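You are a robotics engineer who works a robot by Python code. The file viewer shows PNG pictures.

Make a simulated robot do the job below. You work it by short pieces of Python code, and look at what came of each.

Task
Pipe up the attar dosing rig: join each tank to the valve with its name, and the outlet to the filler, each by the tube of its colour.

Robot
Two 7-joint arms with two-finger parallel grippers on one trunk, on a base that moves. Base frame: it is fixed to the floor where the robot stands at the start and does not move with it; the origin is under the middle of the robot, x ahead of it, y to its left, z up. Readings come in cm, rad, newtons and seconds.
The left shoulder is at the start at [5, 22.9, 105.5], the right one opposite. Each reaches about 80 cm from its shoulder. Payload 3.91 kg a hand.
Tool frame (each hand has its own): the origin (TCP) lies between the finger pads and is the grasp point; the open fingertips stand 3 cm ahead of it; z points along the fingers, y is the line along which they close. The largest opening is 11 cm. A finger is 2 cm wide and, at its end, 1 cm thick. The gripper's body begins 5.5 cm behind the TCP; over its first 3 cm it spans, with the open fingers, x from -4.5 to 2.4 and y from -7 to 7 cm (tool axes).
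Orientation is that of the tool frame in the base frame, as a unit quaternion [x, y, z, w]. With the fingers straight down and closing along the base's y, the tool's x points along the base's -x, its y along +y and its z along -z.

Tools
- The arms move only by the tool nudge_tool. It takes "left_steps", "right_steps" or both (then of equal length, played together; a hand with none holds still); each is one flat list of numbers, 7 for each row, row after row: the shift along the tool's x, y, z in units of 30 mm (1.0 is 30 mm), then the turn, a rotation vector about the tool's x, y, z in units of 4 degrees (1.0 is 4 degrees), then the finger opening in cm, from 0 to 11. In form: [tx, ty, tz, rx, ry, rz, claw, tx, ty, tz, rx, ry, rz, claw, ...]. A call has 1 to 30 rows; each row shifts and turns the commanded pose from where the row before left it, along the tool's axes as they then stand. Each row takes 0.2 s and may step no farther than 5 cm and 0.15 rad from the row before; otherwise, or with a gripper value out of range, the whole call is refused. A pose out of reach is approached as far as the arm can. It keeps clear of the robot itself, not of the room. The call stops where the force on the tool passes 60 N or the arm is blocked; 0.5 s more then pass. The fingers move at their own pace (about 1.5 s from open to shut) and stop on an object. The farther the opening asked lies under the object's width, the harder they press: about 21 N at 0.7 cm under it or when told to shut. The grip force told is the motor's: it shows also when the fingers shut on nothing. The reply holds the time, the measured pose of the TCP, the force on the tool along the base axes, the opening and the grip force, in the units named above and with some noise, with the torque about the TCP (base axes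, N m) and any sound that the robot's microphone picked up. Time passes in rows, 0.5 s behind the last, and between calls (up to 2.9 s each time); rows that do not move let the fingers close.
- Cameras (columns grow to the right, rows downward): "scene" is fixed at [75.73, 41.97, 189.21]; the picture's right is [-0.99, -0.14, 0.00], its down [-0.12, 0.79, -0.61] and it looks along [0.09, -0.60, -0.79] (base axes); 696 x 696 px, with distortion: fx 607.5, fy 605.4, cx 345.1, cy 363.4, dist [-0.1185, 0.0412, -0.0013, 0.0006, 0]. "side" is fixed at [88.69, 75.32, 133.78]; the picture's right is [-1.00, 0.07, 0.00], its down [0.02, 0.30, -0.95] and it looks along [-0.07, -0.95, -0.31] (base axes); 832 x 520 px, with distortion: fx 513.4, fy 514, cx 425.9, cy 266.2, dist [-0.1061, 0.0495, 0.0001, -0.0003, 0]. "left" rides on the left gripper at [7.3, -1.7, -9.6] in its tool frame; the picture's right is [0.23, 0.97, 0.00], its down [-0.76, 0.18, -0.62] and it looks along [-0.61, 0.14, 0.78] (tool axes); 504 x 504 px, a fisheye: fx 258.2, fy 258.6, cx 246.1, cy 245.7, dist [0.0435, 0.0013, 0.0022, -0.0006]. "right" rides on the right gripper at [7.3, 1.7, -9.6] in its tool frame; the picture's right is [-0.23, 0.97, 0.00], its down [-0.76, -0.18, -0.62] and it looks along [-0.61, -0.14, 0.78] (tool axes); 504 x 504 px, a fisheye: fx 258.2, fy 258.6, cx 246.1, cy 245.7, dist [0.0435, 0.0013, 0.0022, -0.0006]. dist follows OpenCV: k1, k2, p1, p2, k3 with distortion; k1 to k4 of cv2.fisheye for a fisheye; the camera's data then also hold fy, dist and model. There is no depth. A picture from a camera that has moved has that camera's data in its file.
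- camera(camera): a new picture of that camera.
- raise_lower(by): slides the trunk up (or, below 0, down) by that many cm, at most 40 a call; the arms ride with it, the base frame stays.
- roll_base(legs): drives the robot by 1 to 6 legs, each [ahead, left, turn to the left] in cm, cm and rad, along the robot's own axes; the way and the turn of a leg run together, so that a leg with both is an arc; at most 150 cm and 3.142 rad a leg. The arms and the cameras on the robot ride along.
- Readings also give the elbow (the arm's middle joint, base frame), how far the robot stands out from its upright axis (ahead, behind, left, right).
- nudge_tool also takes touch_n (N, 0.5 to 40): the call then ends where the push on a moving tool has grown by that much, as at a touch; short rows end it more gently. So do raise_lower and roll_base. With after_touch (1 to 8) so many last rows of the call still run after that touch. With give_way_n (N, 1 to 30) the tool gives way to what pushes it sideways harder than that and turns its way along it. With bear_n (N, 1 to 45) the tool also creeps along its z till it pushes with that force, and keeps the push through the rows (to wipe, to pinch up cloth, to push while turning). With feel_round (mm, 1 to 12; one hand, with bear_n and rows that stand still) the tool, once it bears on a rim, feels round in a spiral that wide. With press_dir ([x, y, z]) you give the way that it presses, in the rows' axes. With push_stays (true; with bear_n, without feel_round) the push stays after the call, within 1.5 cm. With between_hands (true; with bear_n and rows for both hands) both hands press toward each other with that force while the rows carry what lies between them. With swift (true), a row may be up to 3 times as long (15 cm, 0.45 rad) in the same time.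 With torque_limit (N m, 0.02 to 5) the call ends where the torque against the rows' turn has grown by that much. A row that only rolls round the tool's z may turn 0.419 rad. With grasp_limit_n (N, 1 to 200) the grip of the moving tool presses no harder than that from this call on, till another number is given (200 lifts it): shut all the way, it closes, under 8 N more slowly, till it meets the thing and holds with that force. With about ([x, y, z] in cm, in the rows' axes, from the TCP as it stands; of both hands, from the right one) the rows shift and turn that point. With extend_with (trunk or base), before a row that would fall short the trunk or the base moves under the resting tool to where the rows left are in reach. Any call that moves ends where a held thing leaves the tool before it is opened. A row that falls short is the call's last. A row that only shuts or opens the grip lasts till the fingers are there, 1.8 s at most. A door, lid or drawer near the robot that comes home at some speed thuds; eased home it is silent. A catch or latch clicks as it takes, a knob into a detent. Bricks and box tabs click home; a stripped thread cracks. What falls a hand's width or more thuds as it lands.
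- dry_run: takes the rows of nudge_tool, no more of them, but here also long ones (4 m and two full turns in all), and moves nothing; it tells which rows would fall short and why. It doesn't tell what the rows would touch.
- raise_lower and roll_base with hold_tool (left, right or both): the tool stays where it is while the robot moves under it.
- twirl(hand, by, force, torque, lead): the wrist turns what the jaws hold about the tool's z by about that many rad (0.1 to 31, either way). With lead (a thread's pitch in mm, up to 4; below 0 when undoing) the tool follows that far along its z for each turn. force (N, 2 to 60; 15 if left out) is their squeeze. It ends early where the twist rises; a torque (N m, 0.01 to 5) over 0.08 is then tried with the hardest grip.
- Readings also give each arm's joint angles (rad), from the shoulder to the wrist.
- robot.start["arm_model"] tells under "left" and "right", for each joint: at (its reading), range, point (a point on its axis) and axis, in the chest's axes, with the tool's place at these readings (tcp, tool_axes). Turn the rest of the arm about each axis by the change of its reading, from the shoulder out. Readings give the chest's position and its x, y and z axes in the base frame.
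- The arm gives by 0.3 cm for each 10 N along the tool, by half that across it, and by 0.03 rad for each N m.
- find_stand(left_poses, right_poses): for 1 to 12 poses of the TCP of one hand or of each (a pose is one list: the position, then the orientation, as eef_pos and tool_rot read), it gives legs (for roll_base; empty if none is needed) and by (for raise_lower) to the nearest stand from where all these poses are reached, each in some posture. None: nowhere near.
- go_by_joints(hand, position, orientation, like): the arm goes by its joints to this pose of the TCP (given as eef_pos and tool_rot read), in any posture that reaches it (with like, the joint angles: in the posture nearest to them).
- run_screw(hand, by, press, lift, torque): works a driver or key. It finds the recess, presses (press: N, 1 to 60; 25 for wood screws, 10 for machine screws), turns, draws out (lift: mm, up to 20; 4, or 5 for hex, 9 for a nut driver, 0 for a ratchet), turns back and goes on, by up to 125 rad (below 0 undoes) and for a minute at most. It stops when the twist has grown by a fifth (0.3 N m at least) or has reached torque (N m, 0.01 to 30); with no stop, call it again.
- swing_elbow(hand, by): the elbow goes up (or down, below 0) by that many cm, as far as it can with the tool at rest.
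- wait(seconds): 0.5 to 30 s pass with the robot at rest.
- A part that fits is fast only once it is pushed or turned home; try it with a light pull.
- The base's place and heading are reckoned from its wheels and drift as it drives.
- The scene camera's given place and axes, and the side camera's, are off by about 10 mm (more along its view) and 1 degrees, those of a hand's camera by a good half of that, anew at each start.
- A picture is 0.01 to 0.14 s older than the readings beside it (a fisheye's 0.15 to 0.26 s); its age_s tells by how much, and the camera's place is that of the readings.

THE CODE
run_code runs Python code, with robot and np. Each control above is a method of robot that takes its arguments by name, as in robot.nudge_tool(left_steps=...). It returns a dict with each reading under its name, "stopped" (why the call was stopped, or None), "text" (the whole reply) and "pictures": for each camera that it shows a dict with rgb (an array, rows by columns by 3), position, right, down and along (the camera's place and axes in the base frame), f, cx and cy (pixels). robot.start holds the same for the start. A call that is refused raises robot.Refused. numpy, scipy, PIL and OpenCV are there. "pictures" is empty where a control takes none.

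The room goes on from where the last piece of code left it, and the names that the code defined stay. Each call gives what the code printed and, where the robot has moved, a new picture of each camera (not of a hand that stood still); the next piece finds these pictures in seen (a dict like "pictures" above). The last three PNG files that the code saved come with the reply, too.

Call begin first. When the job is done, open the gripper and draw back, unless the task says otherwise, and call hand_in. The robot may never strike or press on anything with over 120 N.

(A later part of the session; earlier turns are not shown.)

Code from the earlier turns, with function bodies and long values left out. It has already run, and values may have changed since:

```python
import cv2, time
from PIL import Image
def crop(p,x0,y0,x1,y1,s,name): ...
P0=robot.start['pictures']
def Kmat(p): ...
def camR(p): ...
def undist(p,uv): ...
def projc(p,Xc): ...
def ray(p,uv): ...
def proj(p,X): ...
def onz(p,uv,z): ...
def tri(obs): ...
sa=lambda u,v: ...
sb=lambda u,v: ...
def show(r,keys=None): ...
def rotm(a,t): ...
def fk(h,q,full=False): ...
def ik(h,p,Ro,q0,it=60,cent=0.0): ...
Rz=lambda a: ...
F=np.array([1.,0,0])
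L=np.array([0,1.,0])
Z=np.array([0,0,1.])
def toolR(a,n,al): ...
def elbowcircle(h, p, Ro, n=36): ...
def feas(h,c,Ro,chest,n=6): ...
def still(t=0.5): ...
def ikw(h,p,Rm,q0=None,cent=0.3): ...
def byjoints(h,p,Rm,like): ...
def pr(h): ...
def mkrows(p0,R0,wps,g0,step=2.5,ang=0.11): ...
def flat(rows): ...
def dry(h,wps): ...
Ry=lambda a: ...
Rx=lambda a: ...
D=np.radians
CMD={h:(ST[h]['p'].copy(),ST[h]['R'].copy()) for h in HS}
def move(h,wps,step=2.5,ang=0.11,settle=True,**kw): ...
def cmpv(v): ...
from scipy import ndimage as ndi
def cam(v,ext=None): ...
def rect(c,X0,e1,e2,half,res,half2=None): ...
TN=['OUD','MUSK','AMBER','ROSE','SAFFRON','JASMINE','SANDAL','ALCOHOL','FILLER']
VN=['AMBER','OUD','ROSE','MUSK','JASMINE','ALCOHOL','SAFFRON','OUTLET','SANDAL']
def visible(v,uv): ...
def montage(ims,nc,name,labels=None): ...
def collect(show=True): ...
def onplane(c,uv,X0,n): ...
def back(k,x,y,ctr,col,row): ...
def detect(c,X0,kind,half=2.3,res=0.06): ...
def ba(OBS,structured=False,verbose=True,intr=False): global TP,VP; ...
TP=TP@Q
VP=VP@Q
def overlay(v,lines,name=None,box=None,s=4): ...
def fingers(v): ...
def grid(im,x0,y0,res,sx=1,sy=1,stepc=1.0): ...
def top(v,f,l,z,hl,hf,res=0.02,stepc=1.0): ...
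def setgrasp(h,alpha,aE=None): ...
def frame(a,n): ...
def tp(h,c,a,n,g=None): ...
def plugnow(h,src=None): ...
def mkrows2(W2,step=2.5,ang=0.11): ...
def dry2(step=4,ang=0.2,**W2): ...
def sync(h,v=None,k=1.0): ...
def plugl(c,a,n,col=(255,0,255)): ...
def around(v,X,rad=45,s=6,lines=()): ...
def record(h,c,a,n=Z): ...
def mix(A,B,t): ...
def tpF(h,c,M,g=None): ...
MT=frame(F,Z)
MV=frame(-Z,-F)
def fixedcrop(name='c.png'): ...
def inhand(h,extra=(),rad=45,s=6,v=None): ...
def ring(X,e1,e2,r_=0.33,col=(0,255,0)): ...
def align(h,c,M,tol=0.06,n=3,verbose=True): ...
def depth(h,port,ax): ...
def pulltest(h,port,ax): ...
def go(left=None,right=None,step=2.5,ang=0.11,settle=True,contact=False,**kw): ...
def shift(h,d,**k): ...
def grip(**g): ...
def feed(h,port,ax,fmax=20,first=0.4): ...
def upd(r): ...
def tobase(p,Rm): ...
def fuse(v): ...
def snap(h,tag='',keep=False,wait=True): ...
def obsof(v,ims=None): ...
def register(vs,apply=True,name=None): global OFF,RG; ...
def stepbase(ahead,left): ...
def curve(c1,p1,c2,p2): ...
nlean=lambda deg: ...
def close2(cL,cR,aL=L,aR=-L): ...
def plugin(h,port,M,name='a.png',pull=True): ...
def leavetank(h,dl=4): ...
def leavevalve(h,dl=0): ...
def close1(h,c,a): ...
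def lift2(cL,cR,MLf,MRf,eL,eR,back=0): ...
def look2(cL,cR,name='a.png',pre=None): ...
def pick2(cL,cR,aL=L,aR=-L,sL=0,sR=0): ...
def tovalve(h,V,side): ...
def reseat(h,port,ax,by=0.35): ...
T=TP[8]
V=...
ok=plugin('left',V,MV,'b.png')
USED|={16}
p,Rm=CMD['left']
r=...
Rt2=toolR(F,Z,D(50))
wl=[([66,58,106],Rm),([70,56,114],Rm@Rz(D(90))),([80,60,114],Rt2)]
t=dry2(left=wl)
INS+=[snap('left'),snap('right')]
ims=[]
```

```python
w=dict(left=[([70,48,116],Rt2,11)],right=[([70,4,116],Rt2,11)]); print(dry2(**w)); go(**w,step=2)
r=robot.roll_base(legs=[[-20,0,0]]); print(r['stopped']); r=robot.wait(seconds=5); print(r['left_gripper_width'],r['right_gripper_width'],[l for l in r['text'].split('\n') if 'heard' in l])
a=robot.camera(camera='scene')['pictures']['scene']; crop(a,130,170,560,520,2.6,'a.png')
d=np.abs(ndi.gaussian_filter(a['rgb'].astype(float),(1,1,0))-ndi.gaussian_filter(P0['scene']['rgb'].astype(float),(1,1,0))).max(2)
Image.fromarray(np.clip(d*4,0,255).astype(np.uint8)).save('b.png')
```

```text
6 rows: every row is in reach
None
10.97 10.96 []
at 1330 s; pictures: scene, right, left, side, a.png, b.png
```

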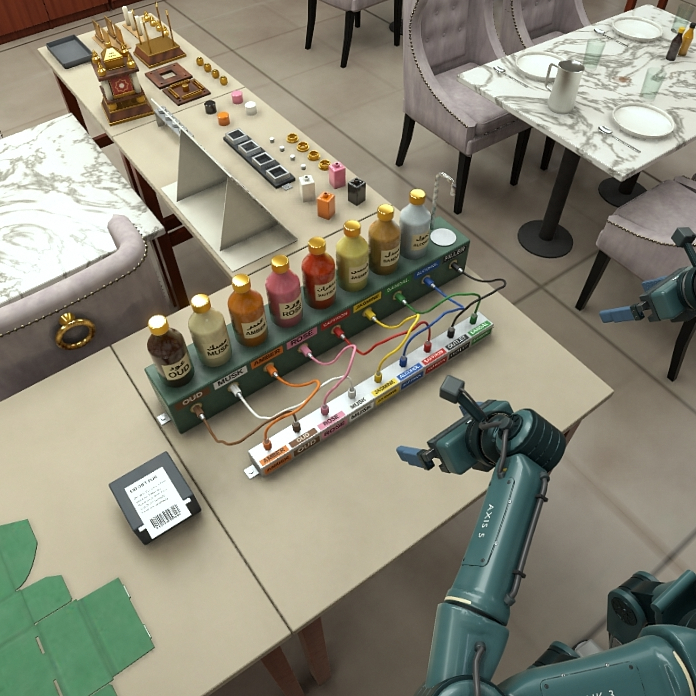

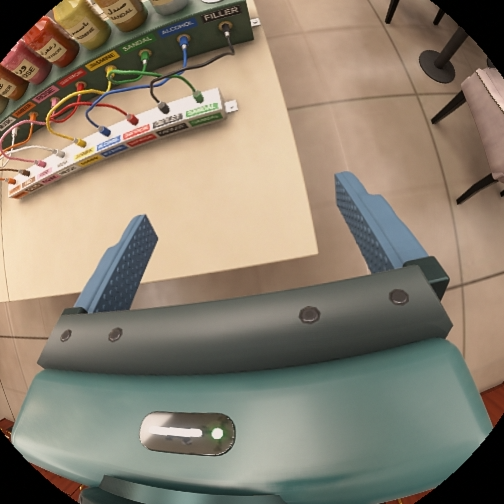

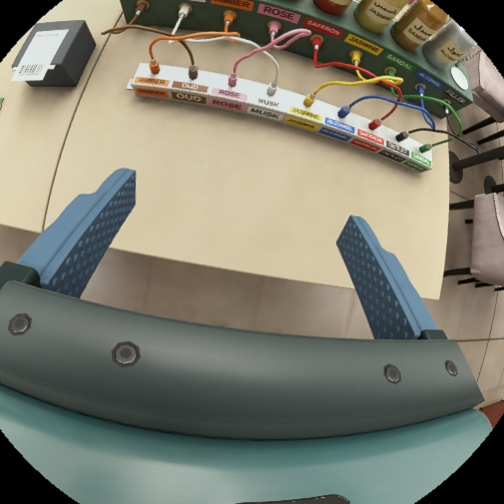

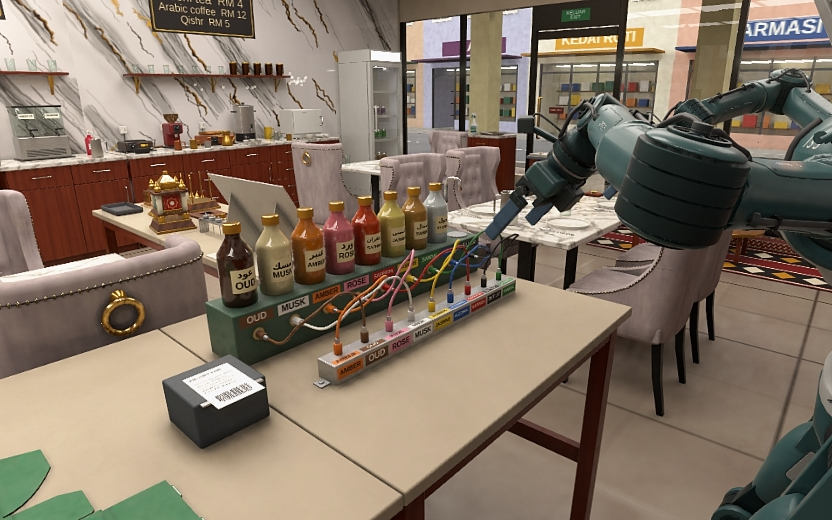

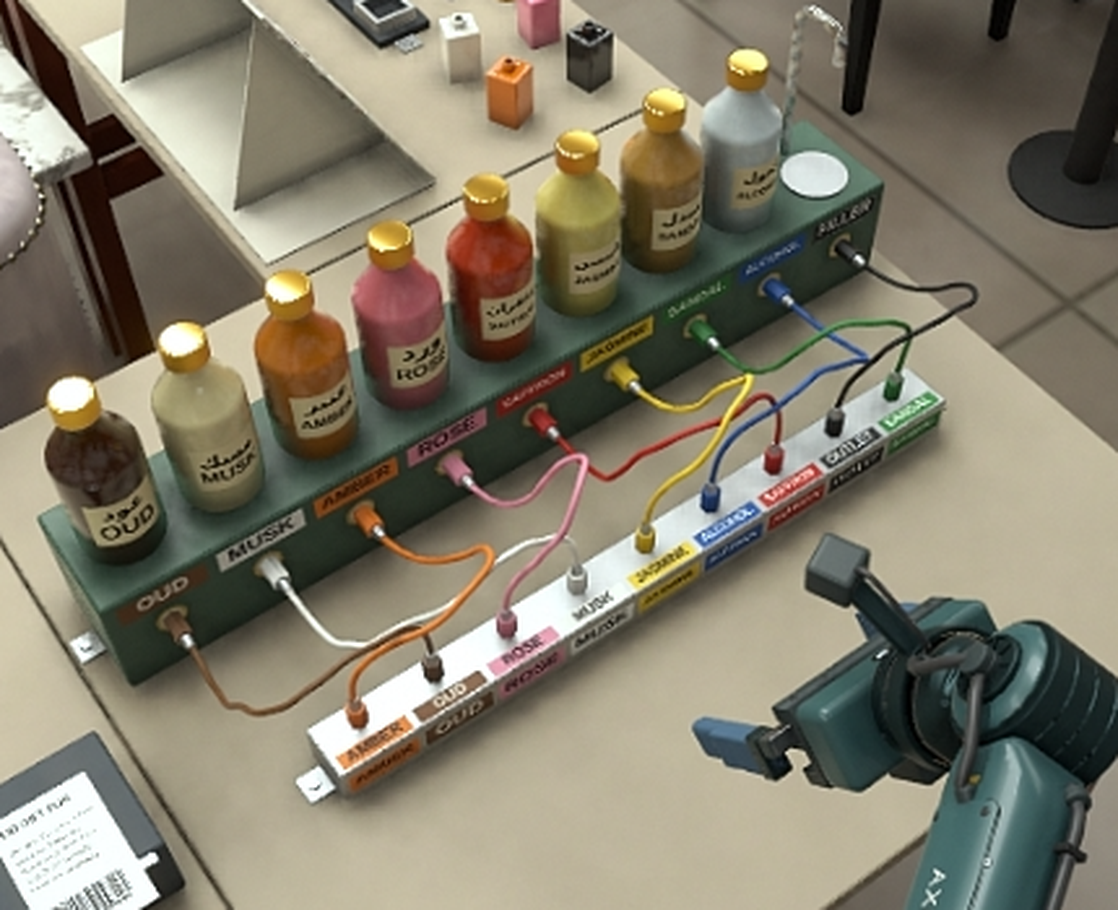

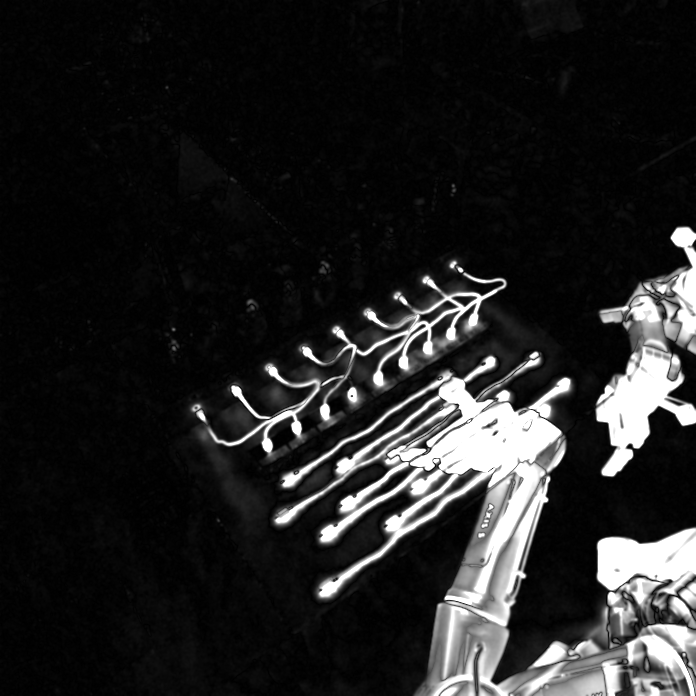

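Request:
hand_in()

```text
Handed in.
```

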